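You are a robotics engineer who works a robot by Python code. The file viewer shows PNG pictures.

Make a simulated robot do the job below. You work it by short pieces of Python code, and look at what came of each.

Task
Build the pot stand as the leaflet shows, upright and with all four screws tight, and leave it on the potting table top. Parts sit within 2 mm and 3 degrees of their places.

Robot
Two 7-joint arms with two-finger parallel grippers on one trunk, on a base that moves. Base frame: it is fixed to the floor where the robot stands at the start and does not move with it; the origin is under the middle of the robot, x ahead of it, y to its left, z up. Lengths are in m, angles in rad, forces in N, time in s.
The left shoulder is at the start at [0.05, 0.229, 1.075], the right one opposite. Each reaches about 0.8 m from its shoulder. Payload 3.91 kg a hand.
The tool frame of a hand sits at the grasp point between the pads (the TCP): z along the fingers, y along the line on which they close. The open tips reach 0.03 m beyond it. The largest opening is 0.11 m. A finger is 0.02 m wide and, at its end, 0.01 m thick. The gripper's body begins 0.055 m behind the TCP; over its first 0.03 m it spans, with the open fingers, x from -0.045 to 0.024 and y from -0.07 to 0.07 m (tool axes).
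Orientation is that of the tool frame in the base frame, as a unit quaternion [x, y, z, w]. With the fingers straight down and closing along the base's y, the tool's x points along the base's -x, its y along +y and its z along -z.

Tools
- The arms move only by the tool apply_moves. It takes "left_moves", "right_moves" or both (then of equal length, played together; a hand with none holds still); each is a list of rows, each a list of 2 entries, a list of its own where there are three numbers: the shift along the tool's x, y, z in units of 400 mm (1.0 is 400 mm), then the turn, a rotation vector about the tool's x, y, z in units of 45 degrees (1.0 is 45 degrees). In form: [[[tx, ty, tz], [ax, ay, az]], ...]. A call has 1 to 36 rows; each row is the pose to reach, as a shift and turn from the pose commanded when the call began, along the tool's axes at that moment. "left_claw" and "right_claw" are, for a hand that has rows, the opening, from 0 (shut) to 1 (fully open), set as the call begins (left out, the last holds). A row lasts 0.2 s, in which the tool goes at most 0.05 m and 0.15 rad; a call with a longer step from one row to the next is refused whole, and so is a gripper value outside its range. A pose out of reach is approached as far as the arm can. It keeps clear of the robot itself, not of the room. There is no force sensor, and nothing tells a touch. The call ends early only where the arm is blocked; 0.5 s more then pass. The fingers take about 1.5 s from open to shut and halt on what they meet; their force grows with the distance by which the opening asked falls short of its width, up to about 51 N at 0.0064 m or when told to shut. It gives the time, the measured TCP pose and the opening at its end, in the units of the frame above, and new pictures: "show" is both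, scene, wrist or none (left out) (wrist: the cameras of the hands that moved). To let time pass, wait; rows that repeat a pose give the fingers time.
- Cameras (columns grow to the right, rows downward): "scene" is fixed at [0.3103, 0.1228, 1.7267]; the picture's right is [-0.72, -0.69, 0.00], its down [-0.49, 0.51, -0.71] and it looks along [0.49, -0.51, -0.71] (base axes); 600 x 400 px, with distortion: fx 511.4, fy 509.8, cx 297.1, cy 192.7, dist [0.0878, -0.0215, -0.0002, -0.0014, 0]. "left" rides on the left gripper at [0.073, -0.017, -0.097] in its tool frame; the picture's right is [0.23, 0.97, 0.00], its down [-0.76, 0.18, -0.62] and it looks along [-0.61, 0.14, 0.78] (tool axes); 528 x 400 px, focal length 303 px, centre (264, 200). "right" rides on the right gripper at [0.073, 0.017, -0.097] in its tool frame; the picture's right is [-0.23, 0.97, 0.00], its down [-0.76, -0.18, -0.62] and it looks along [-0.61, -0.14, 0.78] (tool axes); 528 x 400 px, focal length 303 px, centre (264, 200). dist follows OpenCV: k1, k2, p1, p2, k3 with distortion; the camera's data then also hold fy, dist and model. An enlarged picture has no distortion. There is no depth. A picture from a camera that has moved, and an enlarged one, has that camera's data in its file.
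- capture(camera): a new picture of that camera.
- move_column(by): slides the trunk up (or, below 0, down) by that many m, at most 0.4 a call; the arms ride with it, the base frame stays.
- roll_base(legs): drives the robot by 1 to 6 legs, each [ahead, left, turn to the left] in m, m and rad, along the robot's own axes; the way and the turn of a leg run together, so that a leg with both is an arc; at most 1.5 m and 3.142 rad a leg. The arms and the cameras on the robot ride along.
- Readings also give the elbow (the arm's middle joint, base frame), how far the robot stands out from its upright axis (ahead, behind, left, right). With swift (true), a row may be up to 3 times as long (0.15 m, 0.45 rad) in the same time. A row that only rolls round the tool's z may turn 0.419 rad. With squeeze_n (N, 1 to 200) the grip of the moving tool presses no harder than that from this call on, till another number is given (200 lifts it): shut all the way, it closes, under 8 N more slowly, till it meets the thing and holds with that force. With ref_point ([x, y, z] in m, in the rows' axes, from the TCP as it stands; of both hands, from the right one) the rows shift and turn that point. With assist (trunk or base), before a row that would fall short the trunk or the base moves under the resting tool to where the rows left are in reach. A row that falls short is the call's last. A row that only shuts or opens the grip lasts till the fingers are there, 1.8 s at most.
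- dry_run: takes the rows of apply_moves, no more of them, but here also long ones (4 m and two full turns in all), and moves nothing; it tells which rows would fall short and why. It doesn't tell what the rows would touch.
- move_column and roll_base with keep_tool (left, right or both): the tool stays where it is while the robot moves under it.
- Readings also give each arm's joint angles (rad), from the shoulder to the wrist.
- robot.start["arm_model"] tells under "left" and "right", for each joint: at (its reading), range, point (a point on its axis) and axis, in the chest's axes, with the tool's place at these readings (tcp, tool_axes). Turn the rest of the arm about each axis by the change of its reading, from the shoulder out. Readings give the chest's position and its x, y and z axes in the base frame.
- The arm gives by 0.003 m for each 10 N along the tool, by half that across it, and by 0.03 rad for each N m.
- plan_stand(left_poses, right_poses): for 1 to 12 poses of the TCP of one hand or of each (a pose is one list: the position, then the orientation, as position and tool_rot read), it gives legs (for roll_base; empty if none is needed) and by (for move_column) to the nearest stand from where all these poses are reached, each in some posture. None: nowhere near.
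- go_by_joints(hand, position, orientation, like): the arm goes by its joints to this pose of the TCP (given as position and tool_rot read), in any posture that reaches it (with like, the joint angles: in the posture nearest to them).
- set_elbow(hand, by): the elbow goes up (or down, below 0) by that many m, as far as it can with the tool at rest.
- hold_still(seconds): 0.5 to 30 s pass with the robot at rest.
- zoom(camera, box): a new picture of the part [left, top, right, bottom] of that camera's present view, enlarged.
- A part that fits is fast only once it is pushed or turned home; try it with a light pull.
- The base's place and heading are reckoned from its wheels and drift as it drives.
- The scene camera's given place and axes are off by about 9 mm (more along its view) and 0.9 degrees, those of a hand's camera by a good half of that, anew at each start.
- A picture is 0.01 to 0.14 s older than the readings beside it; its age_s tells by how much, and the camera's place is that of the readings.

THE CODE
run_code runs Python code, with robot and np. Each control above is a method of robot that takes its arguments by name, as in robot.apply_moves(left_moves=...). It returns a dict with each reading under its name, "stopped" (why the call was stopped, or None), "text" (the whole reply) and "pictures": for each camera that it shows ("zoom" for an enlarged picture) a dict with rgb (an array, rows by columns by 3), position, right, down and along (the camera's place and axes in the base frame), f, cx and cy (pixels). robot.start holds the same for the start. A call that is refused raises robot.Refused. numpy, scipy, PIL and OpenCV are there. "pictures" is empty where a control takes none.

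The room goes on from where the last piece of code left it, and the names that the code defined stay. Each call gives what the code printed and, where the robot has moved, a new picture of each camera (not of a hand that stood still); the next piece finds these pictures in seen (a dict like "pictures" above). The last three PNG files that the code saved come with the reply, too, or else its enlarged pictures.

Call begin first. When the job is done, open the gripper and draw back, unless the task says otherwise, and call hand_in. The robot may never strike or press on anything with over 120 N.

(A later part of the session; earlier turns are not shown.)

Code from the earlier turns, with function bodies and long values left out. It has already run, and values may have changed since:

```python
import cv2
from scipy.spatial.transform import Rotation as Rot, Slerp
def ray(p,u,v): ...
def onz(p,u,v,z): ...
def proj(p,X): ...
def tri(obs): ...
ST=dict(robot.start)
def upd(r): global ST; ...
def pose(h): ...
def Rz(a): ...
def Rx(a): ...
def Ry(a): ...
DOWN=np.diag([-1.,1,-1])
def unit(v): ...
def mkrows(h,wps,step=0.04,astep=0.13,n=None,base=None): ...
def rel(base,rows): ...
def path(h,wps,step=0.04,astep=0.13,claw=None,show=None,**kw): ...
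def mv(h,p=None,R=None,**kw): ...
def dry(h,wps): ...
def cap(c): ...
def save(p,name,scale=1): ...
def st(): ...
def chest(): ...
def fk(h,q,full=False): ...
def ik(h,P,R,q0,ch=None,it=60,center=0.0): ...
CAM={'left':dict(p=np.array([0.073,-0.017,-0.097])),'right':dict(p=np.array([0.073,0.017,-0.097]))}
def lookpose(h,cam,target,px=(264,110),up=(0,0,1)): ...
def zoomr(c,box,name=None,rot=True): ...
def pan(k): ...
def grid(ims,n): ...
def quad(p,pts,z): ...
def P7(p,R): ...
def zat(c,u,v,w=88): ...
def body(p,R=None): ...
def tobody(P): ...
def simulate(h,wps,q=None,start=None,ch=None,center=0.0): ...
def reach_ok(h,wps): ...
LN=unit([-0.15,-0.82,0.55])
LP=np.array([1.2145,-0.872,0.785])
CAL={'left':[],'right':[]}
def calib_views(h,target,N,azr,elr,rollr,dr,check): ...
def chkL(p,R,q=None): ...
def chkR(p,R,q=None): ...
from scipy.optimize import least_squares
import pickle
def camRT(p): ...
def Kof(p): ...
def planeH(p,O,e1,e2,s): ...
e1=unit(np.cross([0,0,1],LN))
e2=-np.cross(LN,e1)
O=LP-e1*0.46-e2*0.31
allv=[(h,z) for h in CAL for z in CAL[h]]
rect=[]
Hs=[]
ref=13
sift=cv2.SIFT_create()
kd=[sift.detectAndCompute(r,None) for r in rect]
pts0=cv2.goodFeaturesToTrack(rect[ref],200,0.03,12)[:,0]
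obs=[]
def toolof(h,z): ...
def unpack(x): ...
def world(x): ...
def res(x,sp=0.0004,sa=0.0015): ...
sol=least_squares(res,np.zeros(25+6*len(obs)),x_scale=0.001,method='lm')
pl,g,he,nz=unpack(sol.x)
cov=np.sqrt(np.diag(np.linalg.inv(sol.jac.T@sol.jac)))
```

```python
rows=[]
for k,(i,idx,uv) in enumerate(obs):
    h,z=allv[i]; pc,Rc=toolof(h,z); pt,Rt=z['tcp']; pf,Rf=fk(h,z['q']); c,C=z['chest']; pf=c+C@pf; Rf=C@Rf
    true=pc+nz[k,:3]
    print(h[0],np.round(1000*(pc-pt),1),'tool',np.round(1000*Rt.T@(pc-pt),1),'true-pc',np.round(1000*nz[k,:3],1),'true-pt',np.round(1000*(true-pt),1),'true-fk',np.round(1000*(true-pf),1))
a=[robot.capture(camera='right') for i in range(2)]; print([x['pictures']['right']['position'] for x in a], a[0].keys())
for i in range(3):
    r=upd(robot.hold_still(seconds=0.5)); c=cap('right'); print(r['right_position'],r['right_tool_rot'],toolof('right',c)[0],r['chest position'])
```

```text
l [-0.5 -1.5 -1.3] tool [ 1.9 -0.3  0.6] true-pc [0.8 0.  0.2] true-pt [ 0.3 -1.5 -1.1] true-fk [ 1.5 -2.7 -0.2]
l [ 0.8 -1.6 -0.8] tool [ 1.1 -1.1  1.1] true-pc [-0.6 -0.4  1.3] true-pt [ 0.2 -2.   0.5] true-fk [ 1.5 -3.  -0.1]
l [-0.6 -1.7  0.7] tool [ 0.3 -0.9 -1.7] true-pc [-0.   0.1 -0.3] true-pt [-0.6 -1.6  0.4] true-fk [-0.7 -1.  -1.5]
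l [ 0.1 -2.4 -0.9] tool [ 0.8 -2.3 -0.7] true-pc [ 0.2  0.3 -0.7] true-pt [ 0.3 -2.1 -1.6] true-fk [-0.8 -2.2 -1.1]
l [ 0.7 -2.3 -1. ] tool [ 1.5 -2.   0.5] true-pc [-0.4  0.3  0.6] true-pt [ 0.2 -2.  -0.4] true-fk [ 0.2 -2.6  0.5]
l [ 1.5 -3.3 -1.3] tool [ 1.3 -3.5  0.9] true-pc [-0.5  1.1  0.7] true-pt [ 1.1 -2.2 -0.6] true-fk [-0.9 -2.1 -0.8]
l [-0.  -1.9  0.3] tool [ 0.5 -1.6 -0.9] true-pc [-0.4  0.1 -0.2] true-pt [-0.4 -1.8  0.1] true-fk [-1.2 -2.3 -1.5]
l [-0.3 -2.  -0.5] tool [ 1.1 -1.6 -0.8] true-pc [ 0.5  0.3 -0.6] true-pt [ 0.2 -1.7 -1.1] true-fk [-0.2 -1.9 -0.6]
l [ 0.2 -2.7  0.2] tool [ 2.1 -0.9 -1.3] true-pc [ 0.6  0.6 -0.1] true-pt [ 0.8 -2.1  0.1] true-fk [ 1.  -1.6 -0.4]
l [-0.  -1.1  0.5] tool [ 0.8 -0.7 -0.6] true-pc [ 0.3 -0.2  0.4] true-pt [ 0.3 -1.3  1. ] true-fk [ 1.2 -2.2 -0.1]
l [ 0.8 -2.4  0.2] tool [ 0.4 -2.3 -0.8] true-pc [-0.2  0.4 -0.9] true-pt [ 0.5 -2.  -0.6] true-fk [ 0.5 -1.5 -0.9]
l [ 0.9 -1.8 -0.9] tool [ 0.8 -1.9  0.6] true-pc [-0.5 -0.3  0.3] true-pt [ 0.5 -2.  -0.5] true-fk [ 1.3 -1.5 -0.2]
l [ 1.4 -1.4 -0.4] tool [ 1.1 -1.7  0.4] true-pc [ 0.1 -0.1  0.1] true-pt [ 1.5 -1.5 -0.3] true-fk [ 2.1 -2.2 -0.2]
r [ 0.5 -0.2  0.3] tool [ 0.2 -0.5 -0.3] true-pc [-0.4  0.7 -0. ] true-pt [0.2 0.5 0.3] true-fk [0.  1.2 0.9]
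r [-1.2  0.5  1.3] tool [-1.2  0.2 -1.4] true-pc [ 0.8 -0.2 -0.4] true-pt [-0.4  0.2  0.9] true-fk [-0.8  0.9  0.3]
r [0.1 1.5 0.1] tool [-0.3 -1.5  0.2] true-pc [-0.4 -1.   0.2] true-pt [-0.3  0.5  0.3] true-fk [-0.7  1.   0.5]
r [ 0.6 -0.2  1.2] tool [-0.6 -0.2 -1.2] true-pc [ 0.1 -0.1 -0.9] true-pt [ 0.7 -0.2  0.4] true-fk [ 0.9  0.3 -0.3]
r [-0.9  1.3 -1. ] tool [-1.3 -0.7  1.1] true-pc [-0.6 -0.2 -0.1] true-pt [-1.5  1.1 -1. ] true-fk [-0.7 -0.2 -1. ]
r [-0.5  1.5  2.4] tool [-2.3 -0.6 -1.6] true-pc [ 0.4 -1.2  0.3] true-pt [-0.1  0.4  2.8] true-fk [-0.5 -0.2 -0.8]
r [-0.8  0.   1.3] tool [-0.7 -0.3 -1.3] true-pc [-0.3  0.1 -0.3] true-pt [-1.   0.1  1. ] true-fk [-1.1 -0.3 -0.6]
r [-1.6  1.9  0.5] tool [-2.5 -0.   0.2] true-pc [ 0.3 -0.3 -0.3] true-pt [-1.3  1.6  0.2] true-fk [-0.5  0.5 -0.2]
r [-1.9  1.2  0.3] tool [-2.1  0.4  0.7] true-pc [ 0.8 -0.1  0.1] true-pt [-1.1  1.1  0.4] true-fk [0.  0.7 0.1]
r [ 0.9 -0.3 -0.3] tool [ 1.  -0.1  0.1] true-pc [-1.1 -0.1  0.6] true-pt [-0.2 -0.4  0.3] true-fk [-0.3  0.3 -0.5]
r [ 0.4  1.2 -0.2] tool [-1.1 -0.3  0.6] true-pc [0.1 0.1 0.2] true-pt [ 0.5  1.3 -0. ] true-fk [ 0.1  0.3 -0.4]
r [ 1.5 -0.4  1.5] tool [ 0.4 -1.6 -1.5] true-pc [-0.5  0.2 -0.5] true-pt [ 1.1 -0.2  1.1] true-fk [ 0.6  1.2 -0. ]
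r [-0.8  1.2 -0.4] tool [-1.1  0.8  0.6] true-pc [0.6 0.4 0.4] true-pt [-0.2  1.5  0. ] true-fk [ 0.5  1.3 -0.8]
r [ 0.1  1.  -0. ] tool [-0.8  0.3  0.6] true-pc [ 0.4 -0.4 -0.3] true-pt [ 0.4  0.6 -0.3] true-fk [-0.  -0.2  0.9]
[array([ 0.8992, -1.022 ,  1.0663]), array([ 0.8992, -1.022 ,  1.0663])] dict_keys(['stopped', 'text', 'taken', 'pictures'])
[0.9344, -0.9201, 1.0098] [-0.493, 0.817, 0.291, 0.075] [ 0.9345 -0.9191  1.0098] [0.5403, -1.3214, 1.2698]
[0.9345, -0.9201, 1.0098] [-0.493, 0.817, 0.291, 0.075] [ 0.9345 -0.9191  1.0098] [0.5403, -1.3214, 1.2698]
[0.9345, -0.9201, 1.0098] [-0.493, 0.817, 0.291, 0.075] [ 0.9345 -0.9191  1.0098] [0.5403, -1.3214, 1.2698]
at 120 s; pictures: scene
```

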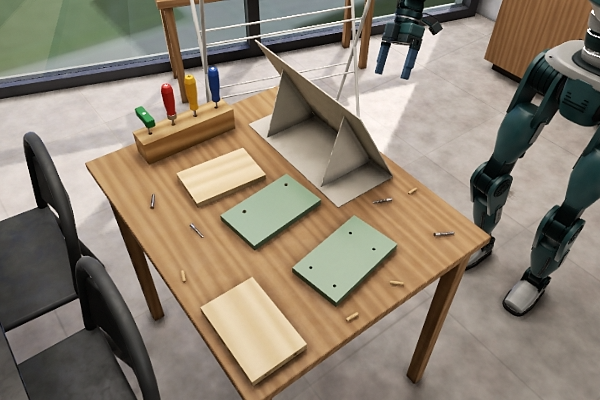

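```python
BIAS={}
for h in CAL:
    d1=[];d2=[];r1=[];r2=[]
    for z in CAL[h]:
        pc,Rc=toolof(h,z); pt,Rt=z['tcp']; pf,Rf=fk(h,z['q']); c,C=z['chest']; pf=c+C@pf; Rf=C@Rf
        d1.append(pc-pt); d2.append(pf-pt); r1.append(Rot.from_matrix(Rt.T@Rc).as_rotvec()); r2.append(Rot.from_matrix(Rt.T@Rf).as_rotvec())
    BIAS[h]=[np.mean(a,0) for a in(d1,d2,r1,r2)]; print(h,[b*1000 for b in BIAS[h]],[np.std(a,0)*1000 for a in(d1,d2,r1,r2)])
def fuse(h,z):
    pc,Rc=toolof(h,z); pt,Rt=z['tcp']; pf,Rf=fk(h,z['q']); c,C=z['chest']; pf=c+C@pf; Rf=C@Rf
    b=BIAS[h]
    p=pt+0.4*(pc-pt-b[0])+0.2*(pf-pt-b[1])
    r=0.45*(Rot.from_matrix(Rt.T@Rc).as_rotvec()-b[2])+0.15*(Rot.from_matrix(Rt.T@Rf).as_rotvec()-b[3])
    return p,Rt@Rot.from_rotvec(r).as_matrix()
FU=[fuse(*allv[i]) for i,_,_ in obs]
def res(x,sp=0.00035,sa=0.001):
    _,_,he,nz=unpack(x); X=world(x); out=[]
    for k,(i,idx,uv) in enumerate(obs):
        h,z=allv[i]; pt,Rt=FU[k]
        pt=pt+nz[k,:3]+(x[-3:]*0 if h=='left' else 0); Rt=Rt@Rot.from_rotvec(nz[k,3:]).as_matrix()
        Rc=Rt@CAM[h]['R']@Rot.from_rotvec(he[h][3:6]).as_matrix(); t=pt+Rt@(CAM[h]['p']+he[h][:3])
        Y=(X[idx]-t)@Rc; f=z['f']*(1+he[h][6])
        out.append(((np.c_[z['cx']+f*Y[:,0]/Y[:,2],z['cy']+f*Y[:,1]/Y[:,2]]-uv)/0.3).ravel())
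    out+= [(nz[:,:3]/sp).ravel(),(nz[:,3:]/sa).ravel(),np.array([he['left'][6],he['right'][6]])/0.001]
    return np.concatenate(out)
sol=least_squares(res,sol.x,x_scale=0.001,method='lm')
pl,g,he,nz=unpack(sol.x); cov=np.sqrt(np.diag(np.linalg.inv(sol.jac.T@sol.jac)))
for h,sl in(('left',slice(11,18)),('right',slice(18,25))): print(h,he[h]*1000,cov[sl]*1000)
print('noise std',nz.std(0)*1000, nz[:13].mean(0)*1000, nz[13:].mean(0)*1000)
HE={h:(CAM[h]['p']+he[h][:3],CAM[h]['R']@Rot.from_rotvec(he[h][3:6]).as_matrix()) for h in CAM}
def claw(h,v,**kw):
    return upd(robot.apply_moves(**{h+'_moves':[[[0,0,0],[0,0,0]]],h+'_claw':v},**kw))
mv('right',*body([0.27,-0.4,1.0],DOWN))
FT={}
for h in('left','right'):
    FT[h]=[]
    for v in(1.0,0.5,0.1):
        claw(h,v); upd(robot.hold_still(seconds=0.5)); z=zoomr(h,[110,60,418,293]); z['w']=ST[h+'_grip_width']; FT[h].append(z); print(h,z['w'])
save(grid([z['rgb'] for h in FT for z in FT[h]],3),'a')
```

```text
left [array([ 0.3135, -2.1393, -0.4226]), array([-0.0827,  0.0408,  0.1733]), array([-0.446 , -0.1308, -0.6055]), array([-0.4452, -0.3665, -0.5351])] [array([0.6866, 0.7447, 0.654 ]), array([0.8806, 0.8766, 0.8508]), array([1.6305, 1.3924, 1.4926]), array([1.5461, 1.729 , 1.732 ])]
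right [array([-0.2467,  0.7333,  0.5103]), array([-0.0375,  0.0897,  0.5774]), array([ 0.4489,  1.0328, -0.1054]), array([0.6564, 0.4666, 0.084 ])] [array([0.9644, 0.7733, 0.8919]), array([0.5427, 0.827 , 1.0774]), array([1.6024, 1.0772, 1.1584]), array([1.4326, 1.2121, 1.4283])]
left [ 0.3857 -0.0667  0.3125 -5.7463 -0.3133 -5.4563  0.5054] [0.3892 0.2378 0.7553 0.5772 0.7266 0.8605 0.7533]
right [-0.5067  3.158   1.5365  6.7049  1.069  -8.1565 -0.0039] [0.3564 0.2462 0.7522 0.5656 0.7205 0.8484 0.7034]
noise std [0.2643 0.3205 0.323  0.6058 0.5799 0.5671] [ 0.0304 -0.0226 -0.0019 -0.     -0.     -0.    ] [-0.0283  0.0209  0.0018  0.     -0.     -0.    ]
left 0.1099
left 0.0552
left 0.0115
right 0.1099
right 0.0547
right 0.0109
at 130 s; pictures: scene, right, left, a.png
```

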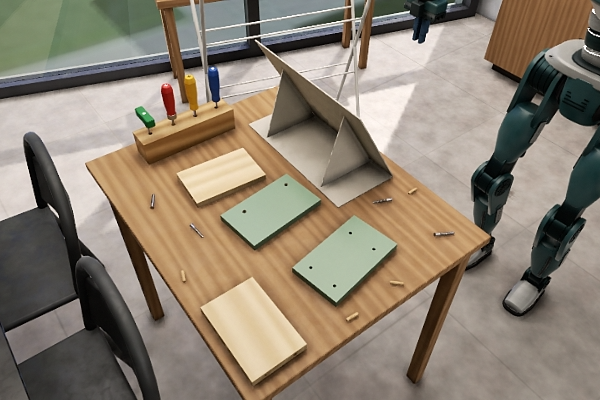

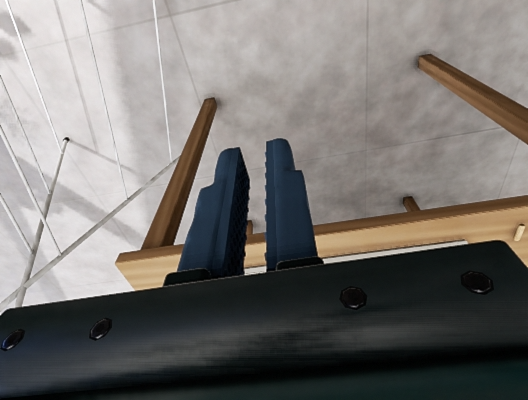

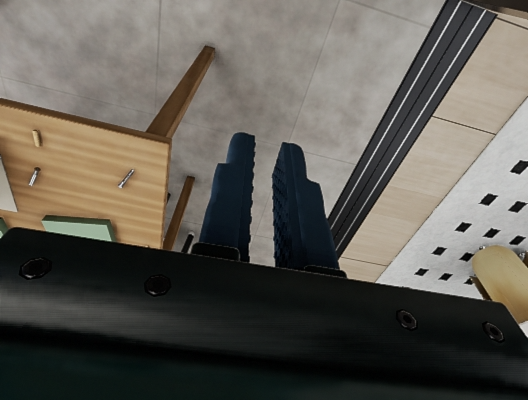

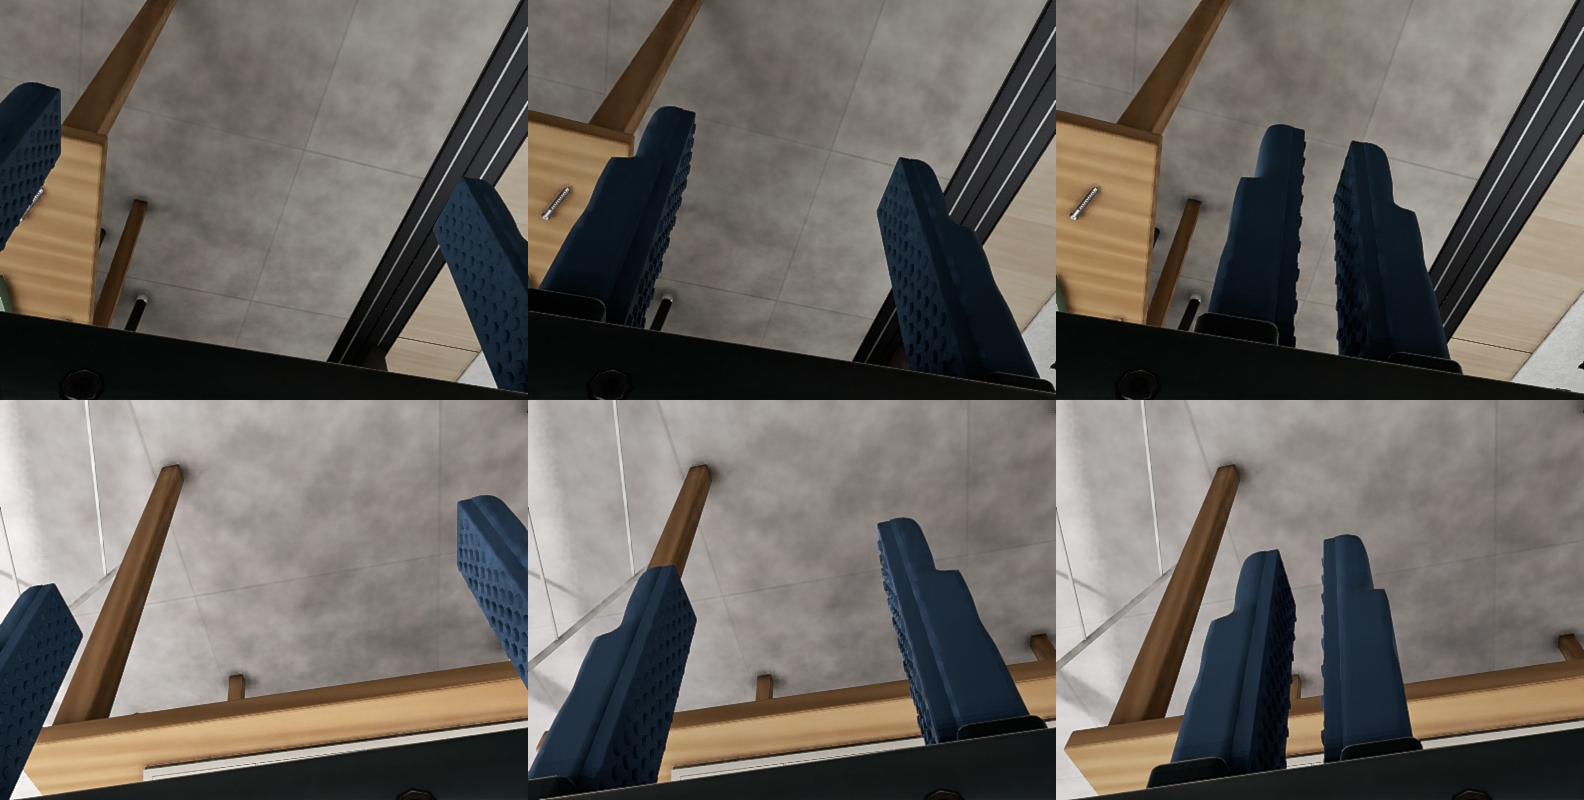

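```python
def toolcam(h,z):
    q={k:z[k] for k in('f','cx','cy','rgb')}; p,R=HE[h]; q.update(position=p,right=R[:,0],down=R[:,1],along=R[:,2]); return q
D={'left':[(0,-1,0,60,89),(0,-1,1,60,151),(0,1,0,463,177),(0,1,1,434,231),(1,-1,0,167,111),(1,1,0,371,157),(1,1,1,349,212),(2,-1,0,248,128),(2,1,0,297,141),(2,1,1,279,199)],
   'right':[(0,-1,0,55,184),(0,-1,1,82,235),(0,1,0,458,102),(0,1,1,458,163),(1,-1,0,146,165),(1,-1,1,168,218),(1,1,0,350,123),(2,-1,0,222,150),(2,-1,1,239,205),(2,1,0,268,139)]}
for h in D:
    def f(x): return np.concatenate([proj(toolcam(h,FT[h][k]),[x[c],x[2]+s*([0.11,0.055,0.011][k]/2+x[3]),x[4]])-[u,v] for k,s,c,u,v in D[h]])
    s=least_squares(f,[0.01,-0.01,0,0,0.03]); print(h,s.x*1000,np.abs(s.fun).max())
```

```text
left [  9.1571 -10.3802   0.0871   1.317   31.3471] 3.0278795586824856
right [ 8.9495 -9.587   0.0337  0.9058 30.6457] 1.1683214758029692
at 130 s; pictures: none, as the robot has not moved
```

```python
HE['left']=(HE['left'][0]+[0.0004,0,-0.0008],HE['left'][1]); HE['right']=(HE['right'][0]+[0.0002,0,-0.0004],HE['right'][1])
CMD={}
def fixcam(h,z):
    z['tcp']=pose(h); z['q']=ST[h+'_joint angles']; z['chest']=chest()
    p,R=fuse(h,z); z['T']=(p,R); z['h']=h
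    cp,cR=HE[h]; Rc=R@cR; z.update(position=p+R@cp,right=Rc[:,0],down=Rc[:,1],along=Rc[:,2]); return z
SC=dict(R=None,t=None)
def fixscene(z):
    if SC['R'] is not None: z.update(position=SC['t'],right=SC['R'][:,0],down=SC['R'][:,1],along=SC['R'][:,2])
    return z
def cap(c):
    p=robot.capture(camera=c)['pictures'][c]
    return fixscene(p) if c=='scene' else fixcam(c,p)
def zoomr(c,box):
    z=robot.zoom(camera=c,box=[int(round(b)) for b in box])['pictures']['zoom']
    return fixscene(z) if c=='scene' else fixcam(c,z)
def zat(c,u,v,w=88):
    W,H=(600,400) if c=='scene' else (528,400); hh=w*H/W
    u=np.clip(u,w/2,W-w/2); v=np.clip(v,hh/2,H-hh/2)
    return zoomr(c,[u-w/2,v-hh/2,u+w/2,v+hh/2])
def zX(c,X,w=88):
    u,v=proj(cap(c),X); return zat(c,u,v,w)
def hold(s=0.5): return upd(robot.hold_still(seconds=s))
def meas(h): return cap(h)['T']
def resync(hs=('left','right')):
    hold(0.5)
    for h in hs: CMD[h]=meas(h)
def err(h):
    p,R=meas(h); pc,Rc=CMD[h]
    return (p-pc)*1000, Rot.from_matrix(R@Rc.T).as_rotvec()*1000
def play(rowsd,claws=None,settle=0.5,**kw):
    n=max(len(v) for v in rowsd.values())
    rowsd={h:list(v)+[v[-1]]*(n-len(v)) for h,v in rowsd.items()}
    for i in range(0,n,36):
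        a={}
        for h,v in rowsd.items():
            a[h+'_moves']=rel(CMD[h],v[i:i+36])
            if claws and claws.get(h) is not None: a[h+'_claw']=claws[h]
        r=upd(robot.apply_moves(**a,**kw))
        if r.get('stopped'):
            resync(tuple(rowsd)); return r
        for h,v in rowsd.items(): CMD[h]=v[i:i+36][-1]
    if settle: hold(settle)
    for h in rowsd:
        e=pose(h)[0]-CMD[h][0]
        if np.linalg.norm(e)>0.004: print('  off',h,e*1000)
    return r
def path(h,wps,step=0.04,astep=0.13,claw=None,**kw):
    return play({h:mkrows(h,wps,step,astep,base=CMD[h])},{h:claw},**kw)
def mv(h,p=None,R=None,**kw): return path(h,[(p,R)],**kw)
def dmv(h,d,**kw): return mv(h,CMD[h][0]+np.array(d,float),None,**kw)
def tmv(h,d,**kw): return mv(h,CMD[h][0]+CMD[h][1]@np.array(d,float),None,**kw)
def claw(h,v,**kw):
    r=play({h:[CMD[h]]},{h:v},**kw); return ST[h+'_grip_width']
def reach_ok(h,wps):
    rows=mkrows(h,wps,10,3,base=CMD[h])
    t=robot.dry_run(**{h+'_moves':rel(CMD[h],rows)})['text']
    return 'every row' in t, t
def safe(h,wps,**kw):
    ok,t=reach_ok(h,wps)
    if not ok: raise RuntimeError(t)
    r=path(h,wps,**kw)
    if r.get('stopped'): raise RuntimeError(r['stopped'])
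    return r
def roll(legs,**kw):
    r=upd(robot.roll_base(legs=legs,**kw)); resync(); return r
def column(by,**kw):
    r=upd(robot.move_column(by=by,**kw)); resync(); return r
def goto(x,y,th=None):
    X,Y,T=ST['robot x, y, heading']; d=Rz(-np.degrees(T))@[x-X,y-Y,0]; legs=[]
    if np.hypot(d[0],d[1])>0.004: legs.append([float(d[0]),float(d[1]),0])
    if th is not None and abs(th-T)>0.01: legs.append([0,0,float(th-T)])
    return roll(legs) if legs else {}
resync()
safe('right',[body([0.2,-0.4,0.9],DOWN),body([0.05,-0.38,0.68],DOWN)],claw=0.2); print(err('right'))
safe('left',[body([0.33,0.27,1.17],DOWN)],claw=1); print(err('left'))
roll([[0,0,-1.52]]); st()
```

```text
off right [-2.2173 -5.1251 -0.2   ]
(array([-1.8252, -4.5098, -0.7962]), array([-2.0993, -3.3017, -2.4488]))
(array([0.3314, 1.3851, 0.6012]), array([ 1.0821,  4.8318, -3.9242]))
left [ 0.887  -1.0772  1.1705] [0.037 0.999 0.003 0.   ] 0.1101 [ 1.532  1.215 -1.19   2.269  1.785 -1.847  1.079] [0.7512, -0.8223, 1.2781]
right [ 0.5575 -1.7043  0.6796] [ 0.036  0.999 -0.001 -0.001] 0.0219 [-0.44   1.145 -1.021  1.707  0.134 -0.527  1.237] [0.5, -1.8238, 1.1384]
base [0.5408, -1.3196, -0.07] chest [0.54, -1.3207, 1.2731] out [0.375, 0.295, 0.578, 0.572] t 139.3
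at 139 s; pictures: scene, right, left
```

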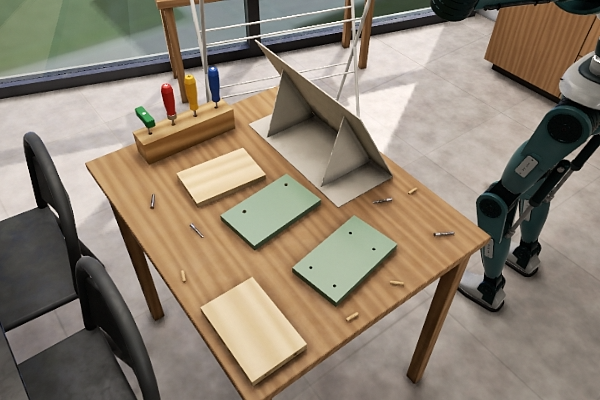

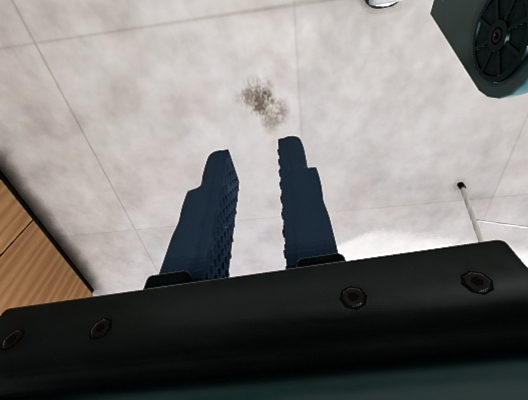

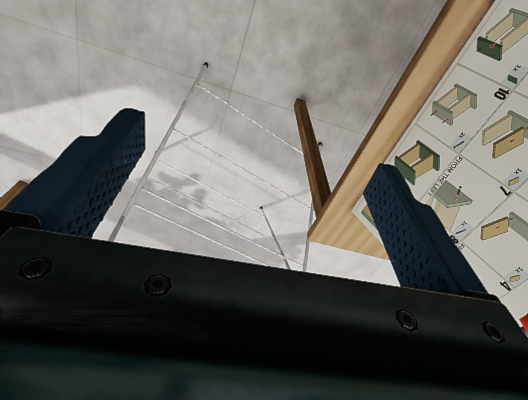

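```python
def refix(h,z):
    z=dict(z); p,R=fuse(h,z); cp,cR=HE[h]; Rc=R@cR; z.update(position=p+R@cp,right=Rc[:,0],down=Rc[:,1],along=Rc[:,2]); return z
CL=[refix('left',z) for z in CAL['left']]; CR=[refix('right',z) for z in CAL['right']]
# screw sc1 centre in several views (thumbnail coords x2)
o=[(CL[0],2*251,2*103),(CL[6],2*(486-264),2*(226-200)),(CL[8],2*(1014-792),2*(310-200)),(CL[9],2*(1283-1056),2*(309-200)),(CL[11],2*(495-264),2*(476-400)),(CL[12],2*(768-528),2*(489-400)),(CR[10],2*218,2*(463-400)),(CR[9],2*(1223-1056),2*(331-200))]
print(tri(o))
c=cap('left'); print([onz(c,u,v,0.76) for u,v in[(309,238),(400,88),(455,0)]], onz(c,205,64,0))
```

```text
(array([ 0.7743, -0.6896,  0.7848]), [0.0006506557818662449, 0.001110753861047574, 0.001548112819036389, 0.0021429712853480412, 0.0014356938218327369, 0.0008504022974302168, 0.0018214365617404112, 0.0036551763615733047])
[array([ 1.3155, -0.8991,  0.76  ]), array([ 0.946 , -0.8388,  0.76  ]), array([ 0.8184, -0.8157,  0.76  ])] [ 1.1784 -1.2648  0.    ]
at 139 s; pictures: none, as the robot has not moved
```

```python
ZT=0.78
goto(0.54,-1.32,-0.16); goto(0.78,-1.08); st()
safe('left',[([1.08,-0.66,1.16],Rz(25)@Ry(-10)@DOWN)]); t1=cap('left'); st()
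```

```text
left [ 1.1474 -0.8751  1.1699] [0.081 0.997 0.003 0.   ] 0.1101 [ 1.532  1.215 -1.19   2.269  1.785 -1.847  1.079] [1.0363, -0.6087, 1.2755]
right [ 0.7618 -1.4707  0.6796] [ 0.081  0.997 -0.002 -0.001] 0.0219 [-0.44   1.145 -1.021  1.707  0.134 -0.527  1.237] [0.6964, -1.5856, 1.1401]
base [0.7816, -1.0896, -0.163] chest [0.78, -1.0881, 1.2727] out [0.375, 0.295, 0.578, 0.572] t 144.3
left [ 1.079  -0.6608  1.1594] [-0.216  0.973  0.02   0.084] 0.1101 [ 1.527  2.103 -1.253  2.334  1.651 -1.642  0.836] [0.7726, -0.5771, 1.2879]
right [ 0.7619 -1.4706  0.6797] [ 0.081  0.997 -0.002  0.   ] 0.0219 [-0.436  1.141 -1.023  1.7    0.136 -0.525  1.234] [0.6964, -1.5856, 1.1401]
base [0.7817, -1.0895, -0.163] chest [0.7809, -1.0878, 1.2738] out [0.295, 0.295, 0.566, 0.571] t 146.6
at 147 s; pictures: scene, right, left
```

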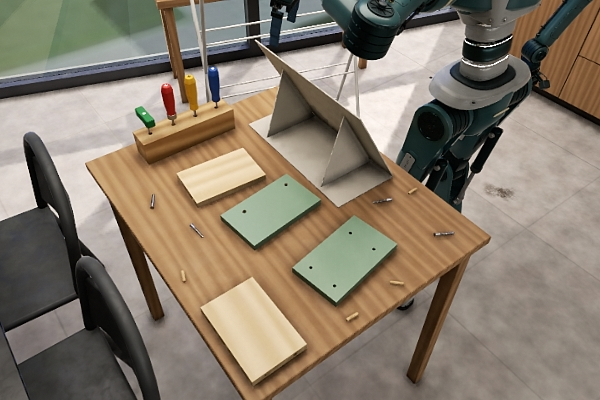

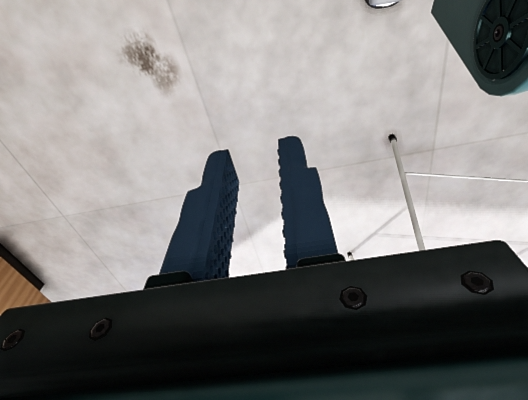

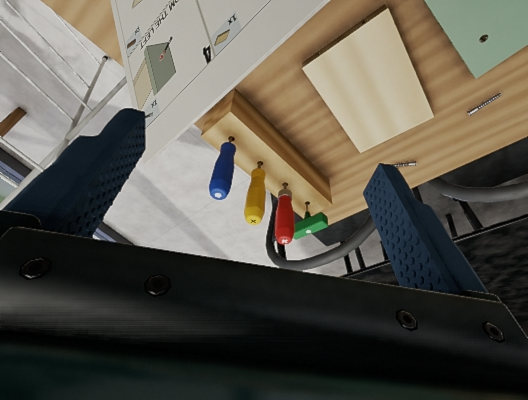

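```python
za=zat('left',225,170,132); zb=zat('left',305,218,88)
safe('left',[([1.13,-0.50,1.12],Rz(-25)@Ry(-5)@DOWN)]); t2=cap('left')
zc=zX('left',[1.30,-0.6,0.92],132)
save(grid([za['rgb'],zb['rgb'],zc['rgb'],t2['rgb']],2),'a'); st()
```

```text
left [ 1.1313 -0.5005  1.1211] [ 0.214  0.976 -0.011  0.042] 0.1101 [ 1.492  1.934 -1.414  1.604  1.649 -1.585 -0.592] [0.8269, -0.5613, 1.2832]
right [ 0.7619 -1.4706  0.6796] [ 0.081  0.997 -0.002  0.   ] 0.0219 [-0.438  1.141 -1.023  1.702  0.136 -0.525  1.234] [0.6964, -1.5856, 1.1401]
base [0.7817, -1.0895, -0.163] chest [0.7809, -1.0879, 1.2733] out [0.295, 0.295, 0.708, 0.571] t 149.0
at 149 s; pictures: scene, left, a.png
```

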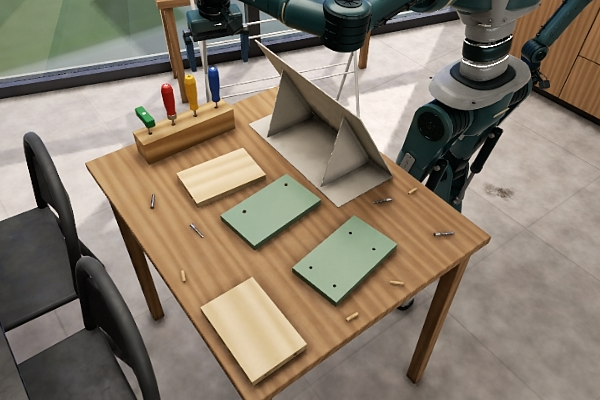

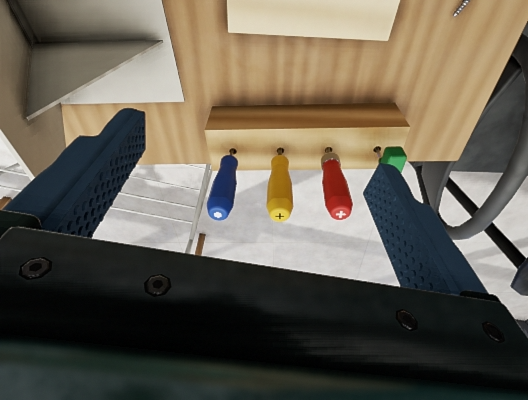

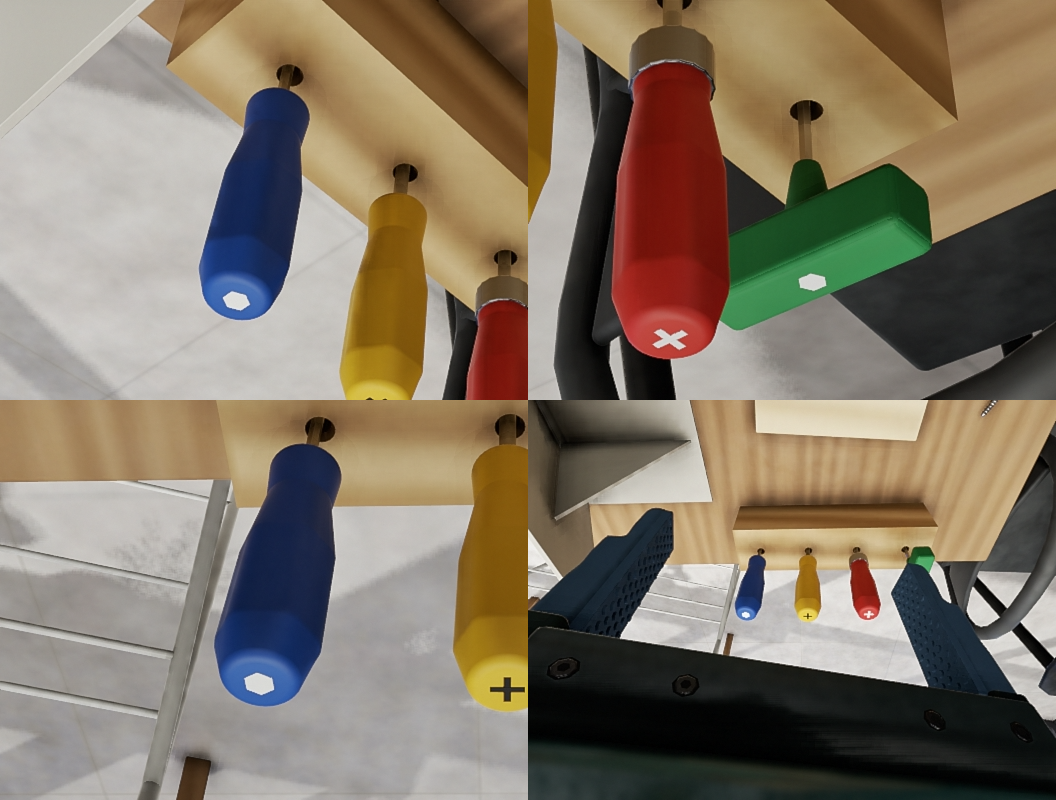

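```python
btop=tri([(za,236,301),(zc,259,284)]); bhole=tri([(za,290,75),(zc,320,29)]); print(btop,bhole)
print('green top',tri([(zb,812-528,282),(t2,395,160)]),'green hole',tri([(zb,806-528,110),(t2,378,149)]))
print('shelf corners',tri([(t1,302,65),(t2,227,32)]),tri([(t1,360,152),(t2,388,40)]))
print('leaflet top line', [onz(t1,u,v,1.045) for u,v in[(140,166),(330,0)]])
print('block',tri([(za,166,64),(zc,236,106)]), [onz(t2,u,v,bhole[0][2]) for u,v in [(205,128),(409,126)]])
for n,z,w in(('blue',zc,None),):
    print(np.linalg.norm(onz(zc,215,250,btop[0][2]-0.02)-onz(zc,324,258,btop[0][2]-0.02)))
```

```text
(array([ 1.2831, -0.5888,  0.9755]), [1.0045022671139388e-05, 1.0045022670998914e-05]) (array([ 1.2838, -0.584 ,  0.8496]), [2.097297685906464e-05, 2.0972976858803515e-05])
green top (array([ 1.3134, -0.3761,  0.905 ]), [0.013612713939648493, 0.01361271393964852]) green hole (array([ 1.319 , -0.3813,  0.8474]), [0.00031028930903297136, 0.0003102893090326777])
shelf corners (array([ 1.1447, -0.5593,  0.7935]), [0.0012592063943996773, 0.001259206394399775]) (array([ 1.1939, -0.363 ,  0.7932]), [0.0002653741481177697, 0.00026537414811789205])
leaflet top line [array([ 1.2235, -0.6956,  1.045 ]), array([ 1.0298, -0.6594,  1.045 ])]
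block (array([ 1.3122, -0.6251,  0.8488]), [0.0002445225163790416, 0.00024452251637914946]) [array([ 1.2405, -0.6113,  0.8496]), array([ 1.2872, -0.3441,  0.8496])]
0.032656827759108845
at 149 s; pictures: none, as the robot has not moved
```

```python
def frame(z,xhint):
    z=unit(z); x=np.array(xhint,float); x=unit(x-z*(x@z)); return np.array([x,np.cross(z,x),z]).T
bax=unit(bhole[0]-btop[0]); Rb=frame(bax,Rz(80)@[1,0,0]); print(Rb)
safe('left',[([1.2,-0.53,1.1],Rz(-70)@DOWN),(btop[0]-bax*0.075,Rb)],claw=0.6)
print(err('left')); g1=zX('left',btop[0]+bax*0.04,176); save(g1,'a'); st(); print(proj(g1,btop[0]),proj(g1,bhole[0]))
```

```text
[[ 0.1736  0.9848  0.0051]
 [ 0.9841 -0.1736  0.0377]
 [ 0.038  -0.0015 -0.9993]]
(array([-0.4477,  0.7802, -1.2107]), array([2.9638, 1.8921, 1.4387]))
left [ 1.282  -0.5907  1.0493] [ 0.766  0.643  0.014 -0.015] 0.0659 [ 1.347  1.412 -1.419  1.375  1.51  -1.497 -1.616] [0.982, -0.5817, 1.2621]
right [ 0.7619 -1.4706  0.6797] [ 0.081  0.997 -0.002  0.   ] 0.0219 [-0.438  1.141 -1.023  1.702  0.136 -0.525  1.234] [0.6964, -1.5856, 1.1401]
base [0.7817, -1.0895, -0.163] chest [0.7809, -1.0878, 1.2733] out [0.471, 0.295, 0.667, 0.571] t 152.3
[264.6239 271.9192] [265.552  100.6902]
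at 152 s; pictures: scene, left, a.png
```

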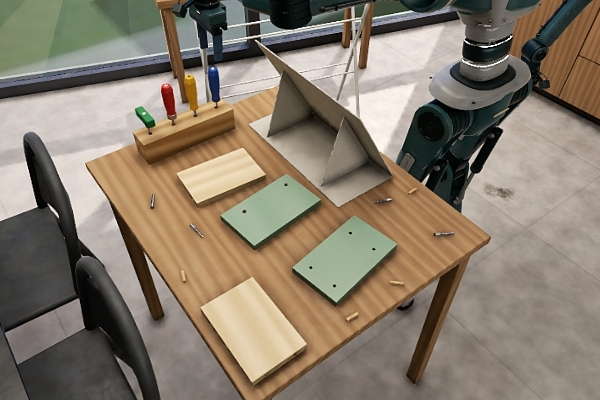

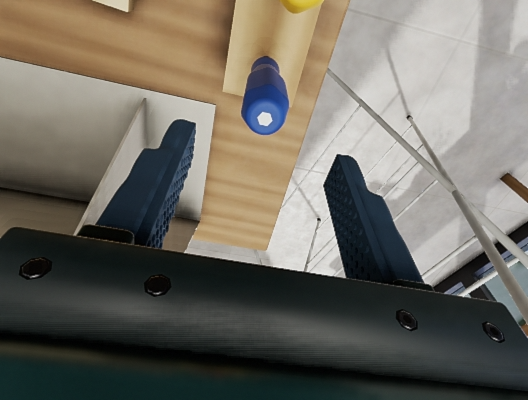

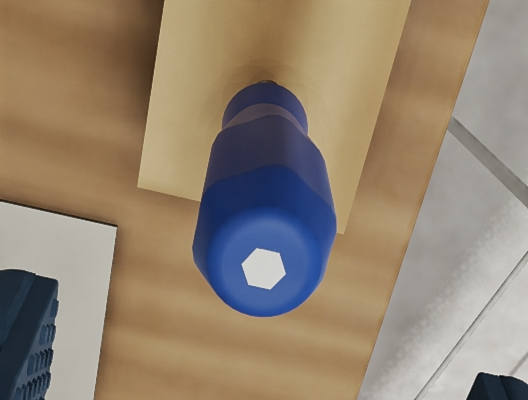

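```python
btop2=tri([(za,236,301),(zc,259,284),(g1,264,268.5)]); print(btop2)
vs=[onz(g1,u,v,btop2[0][2]) for u,v in[(286,270),(279,250),(253,247),(241,266),(249,286),(276,289)]]; cc=np.mean(vs,0)
an=np.array([np.degrees(np.arctan2(*(v-cc)[1::-1])) for v in vs]); print(an, an%60)
a0=np.degrees(np.angle(np.mean(np.exp(1j*np.radians(an*6)))))/6; print('vertex az',a0)
flat=a0+30
Rb=frame(bax,Rz(flat+90)@[1,0,0]); BT=btop2[0]
safe('left',[(BT-bax*0.05,Rb)]); safe('left',[(BT+bax*0.035,Rb)],step=0.02); print(err('left'))
print(claw('left',0,squeeze_n=10)); print(claw('left',0,squeeze_n=200), err('left'))
g2=zat('left',264,150,264); save(g2,'a'); st()
```

```text
(array([ 1.2831, -0.5885,  0.9754]), [0.00021346588627832826, 0.00023988104238512132, 0.000435241515241436])
[  -1.5364   55.0323  120.0886  177.7796 -125.5302  -57.4861] [58.4636 55.0323  0.0886 57.7796 54.4698  2.5139]
vertex az -1.9491627310584303
(array([-0.4443,  0.5484, -1.0339]), array([ 1.7658, -0.5657, -0.9494]))
0.0315
0.0307 (array([-0.5044,  0.8162, -0.9486]), array([ 1.4778,  0.9643, -0.5044]))
left [ 1.2828 -0.5863  0.9398] [ 0.514  0.857  0.018 -0.009] 0.0307 [ 1.114  1.316 -1.48   1.234  1.538 -1.199 -0.993] [1.0026, -0.591, 1.2373]
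right [ 0.7619 -1.4706  0.6797] [ 0.081  0.997 -0.002  0.   ] 0.0219 [-0.431  1.129 -1.026  1.682  0.14  -0.52   1.227] [0.6974, -1.5826, 1.137]
base [0.7817, -1.0895, -0.163] chest [0.7799, -1.0881, 1.2777] out [0.474, 0.295, 0.643, 0.57] t 160.5
at 161 s; pictures: scene, left, a.png
```

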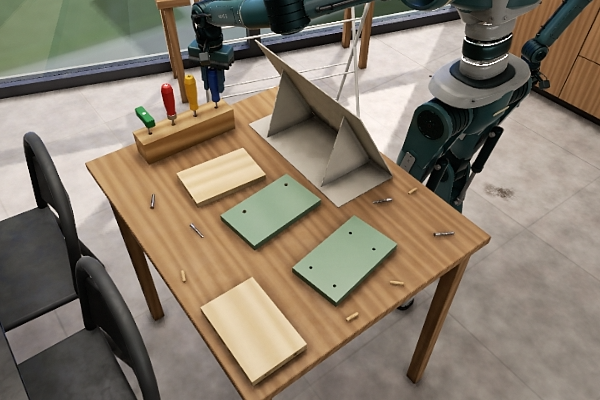

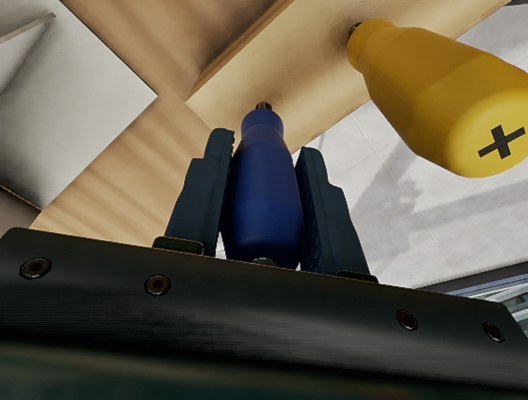

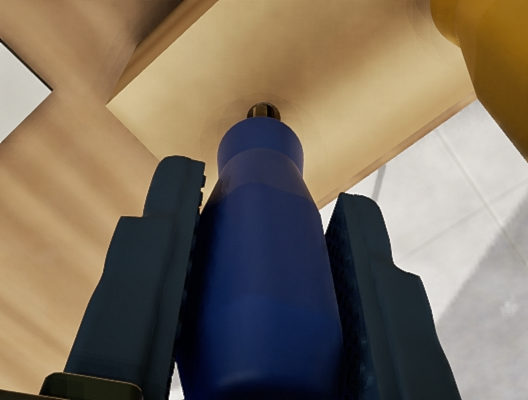

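```python
DRV_HOME=dict(cmd=CMD['left'],base=ST['robot x, y, heading'],chest=ST['chest position'],hole=bhole[0],top=BT)
tmv('left',[0,0,-0.03],step=0.01); print(err('left'))
tmv('left',[0,0,-0.08],step=0.02); print(err('left'))
d1=zX('left',CMD['left'][0]+CMD['left'][1]@[0,0,0.13],66); d2=zat('scene',215,85,75)
save(np.hstack([d1['rgb'],d2['rgb']]),'a')
```

```text
(array([ 0.3129, -0.4885, -1.0826]), array([ 8.4339, -0.7192, -1.4812]))
(array([-0.5677, -0.3498,  0.4898]), array([-2.5806, -1.8045, -1.2832]))
Traceback (most recent call last):
  File "code36", line 6, in <module>
    save(np.hstack([d1['rgb'],d2['rgb']]),'a')
         ~~~~~~~~~^^^^^^^^^^^^^^^^^^^^^^^
ValueError: all the input array dimensions except for the concatenation axis must match exactly, but along dimension 0, the array at index 0 has size 400 and the array at index 1 has size 396
at 165 s; pictures: scene, left, 300_zoom.png, 301_zoom.png
```

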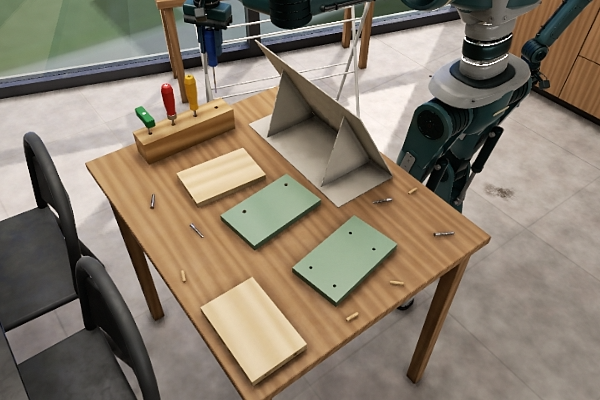

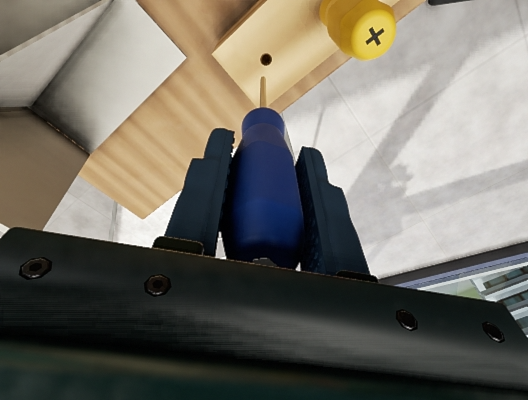

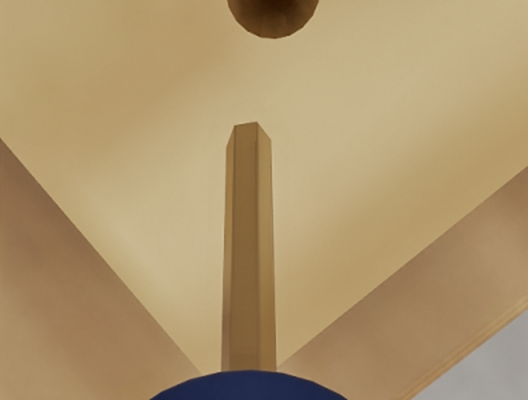

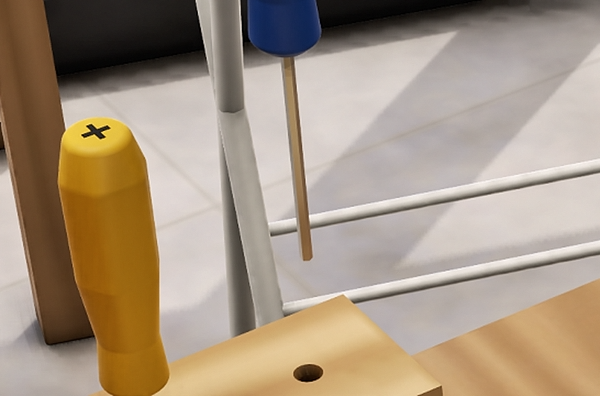

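```python
def grid(ims,n):
    ims=[i['rgb'] if isinstance(i,dict) else i for i in ims]
    H=max(i.shape[0] for i in ims);W=max(i.shape[1] for i in ims)
    ims=[np.pad(i,((0,H-i.shape[0]),(0,W-i.shape[1]),(0,0))) for i in ims]
    while len(ims)%n: ims.append(np.zeros_like(ims[0]))
    return np.vstack([np.hstack(ims[i:i+n]) for i in range(0,len(ims),n)])
o,d=ray(toolcam('left',d1),248,143); print('tip on x=0',o+d*(0-o[0])/d[0])
safe('left',[([1.25,-0.58,1.17],None),([1.15,-0.6,1.24],Rz(-30)@Ry(-30)@DOWN),body([0.32,0.24,1.24],Ry(-35)@DOWN)]); st()
goto(0.54,-1.28,0.0); st()
```

```text
tip on x=0 [ 0.     -0.0013  0.1474]
Traceback (most recent call last):
  File "code37", line 9, in <module>
    safe('left',[([1.25,-0.58,1.17],None),([1.15,-0.6,1.24],Rz(-30)@Ry(-30)@DOWN),body([0.32,0.24,1.24],Ry(-35)@DOWN)]); st()
    ~~~~^^^^^^^^^^^^^^^^^^^^^^^^^^^^^^^^^^^^^^^^^^^^^^^^^^^^^^^^^^^^^^^^^^^^^^^^^^^^^^^^^^^^^^^^^^^^^^^^^^^^^^^^^^^^^^^
  File "code29", line 62, in safe
    if not ok: raise RuntimeError(t)
               ^^^^^^^^^^^^^^^^^^^^^
RuntimeError: left hand would fall short: row 3 (row 3: joint 4 at its end (1 is at the shoulder); short by 0.087 m and 0.105 rad; the last pose is in reach with the trunk moved by -0.05 m; with assist the robot looks for a place from which the rows are in reach)
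at 165 s; pictures: scene
```

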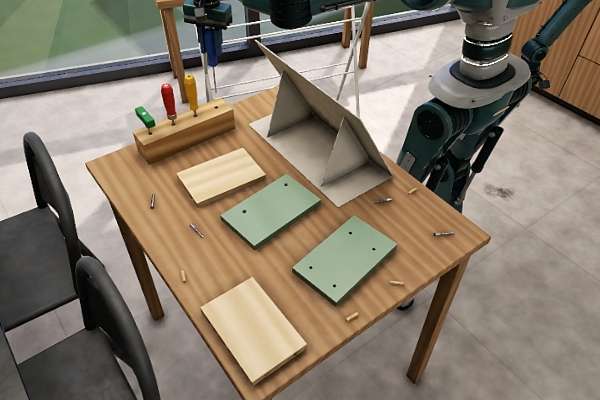

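```python
safe('left',[([1.25,-0.58,1.17],None),([1.15,-0.62,1.25],Rz(-20)@Ry(-15)@DOWN)]); 
goto(0.54,-1.28); st()
safe('left',[body([0.38,0.27,1.2],Ry(-15)@DOWN)])
goto(0.54,-1.28,0.0); goto(0.13,-1.22); st()
```

```text
left [ 0.9108 -0.8099  1.2511] [ 0.174  0.976 -0.023  0.127] 0.0305 [ 1.571  1.85  -1.028  1.885  1.78  -1.826 -0.096] [0.609, -0.7468, 1.2847]
right [ 0.5214 -1.6596  0.6794] [ 0.083  0.997 -0.002  0.   ] 0.0219 [-0.44   1.147 -1.021  1.707  0.134 -0.527  1.237] [0.4562, -1.7782, 1.1385]
base [0.5426, -1.2766, -0.165] chest [0.5404, -1.2752, 1.274] out [0.32, 0.295, 0.591, 0.572] t 171.8
left [ 0.5177 -0.9466  1.201 ] [0.001 0.991 0.001 0.132] 0.0305 [ 1.471  1.171 -1.056  2.224  1.564 -1.798  1.016] [0.3208, -0.7108, 1.2714]
right [ 0.1752 -1.5955  0.6795] [ 0.002  1.    -0.002  0.   ] 0.0219 [-0.433  1.133 -1.025  1.688  0.138 -0.522  1.229] [0.1275, -1.718, 1.1398]
base [0.1343, -1.2165, -0.004] chest [0.132, -1.2152, 1.2787] out [0.413, 0.295, 0.575, 0.57] t 180.1
at 180 s; pictures: scene, right, left
```

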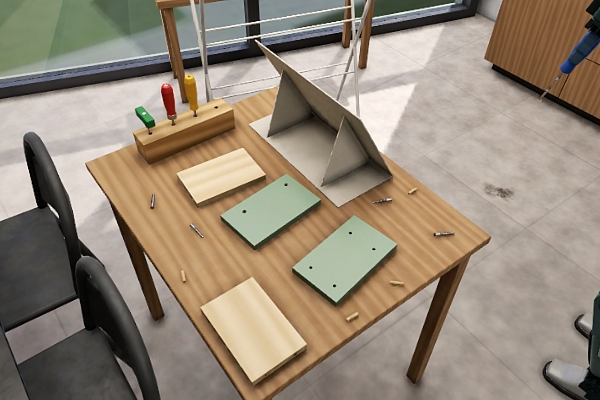

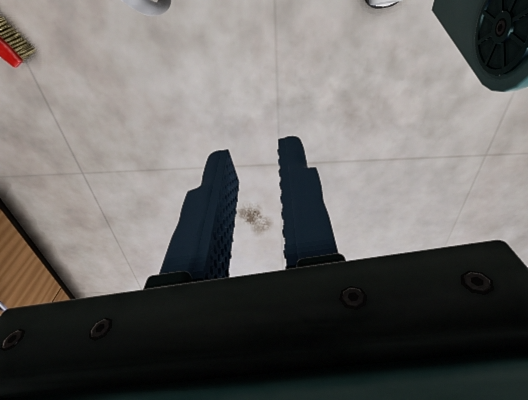

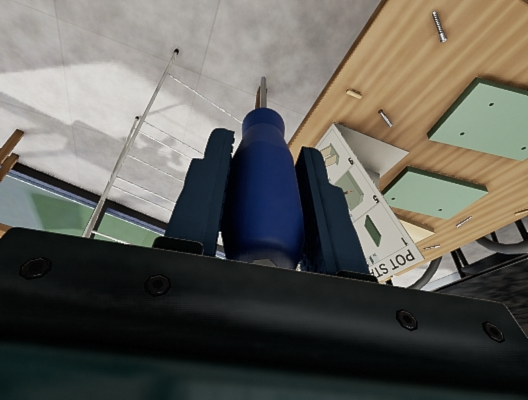

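```python
safe('right',[body([0.2,-0.42,0.85],DOWN),body([0.36,-0.3,1.1],DOWN)],claw=1)
goto(0.13,-0.42); st()
```

```text
left [ 0.5186 -0.1398  1.2005] [0.    0.991 0.001 0.132] 0.0305 [ 1.47   1.171 -1.056  2.225  1.562 -1.796  1.016] [0.3184, 0.0988, 1.2753]
right [ 0.4931 -0.7113  1.1008] [0.002 1.    0.    0.   ] 0.1102 [ 0.775  1.115 -0.593  2.169  1.426 -1.937  0.864] [0.2963, -0.9126, 1.184]
base [0.1275, -0.4051, -0.001] chest [0.1317, -0.4104, 1.2778] out [0.413, 0.295, 0.576, 0.575] t 191.9
at 192 s; pictures: scene, right, left
```

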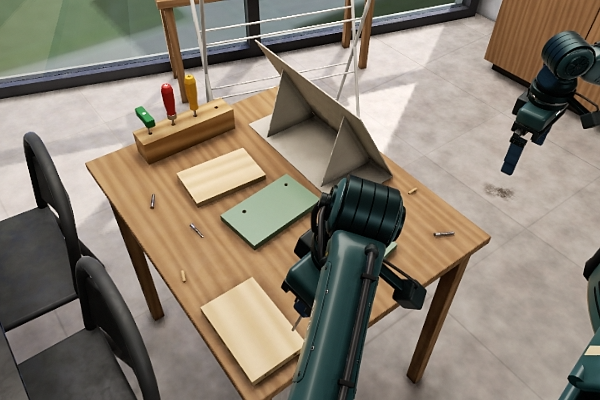

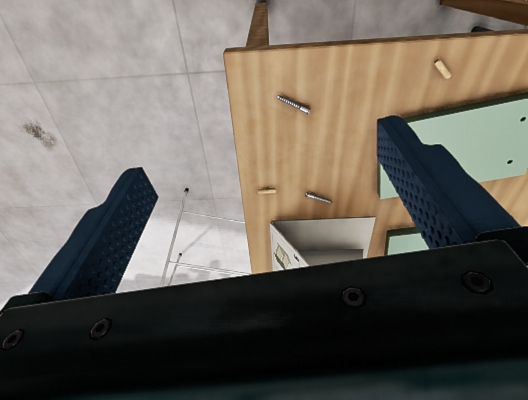

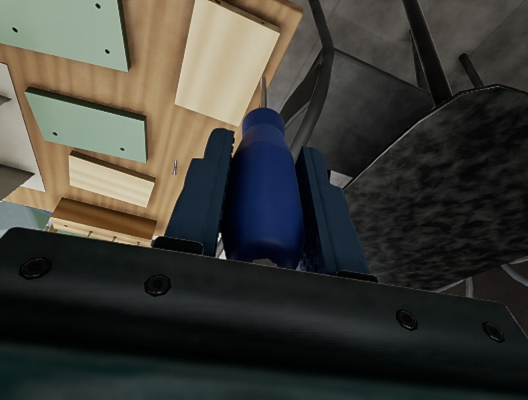

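```python
goto(0.2,-0.41,-0.14)
safe('left',[body([0.2,0.48,1.15],Rz(40)@Ry(-10)@DOWN)])
SV=[]
def view(h,cam,target,px=(264,130),az=None,**kw):
    d=np.array(target)-np.array(cam)
    up=[d[0],d[1],1e-3+np.hypot(d[0],d[1])] if az is None else [np.cos(np.radians(az)),np.sin(np.radians(az)),0.0]
    p,R=lookpose(h,cam,target,px=px,up=up); safe(h,[(p,R)],**kw); return cap(h)
for cam,tg in (([0.55,-0.62,1.2],[0.73,-0.49,0.79]),([0.55,-0.36,1.2],[0.73,-0.49,0.79]),([0.6,-0.33,1.2],[0.76,-0.22,0.79])):
    view('right',cam,tg,az=-8); SV.append(zat('right',264,125,300))
save(grid(SV,3),'a'); st()
```

```text
left [0.4674 0.0333 1.1508] [-0.278  0.957  0.024  0.084] 0.0305 [ 1.431  2.241 -1.257  2.37   1.648 -1.534  0.85 ] [0.1473, 0.0812, 1.3109]
right [ 0.6672 -0.3081  1.0973] [-0.053  0.984  0.164 -0.031] 0.1102 [ 1.473 -0.143 -1.429  1.117  1.634 -1.414  0.993] [0.5309, -0.6268, 1.2536]
base [0.2042, -0.4141, -0.136] chest [0.2058, -0.4137, 1.2792] out [0.515, 0.295, 0.548, 0.295] t 203.3
at 203 s; pictures: scene, right, left, a.png
```

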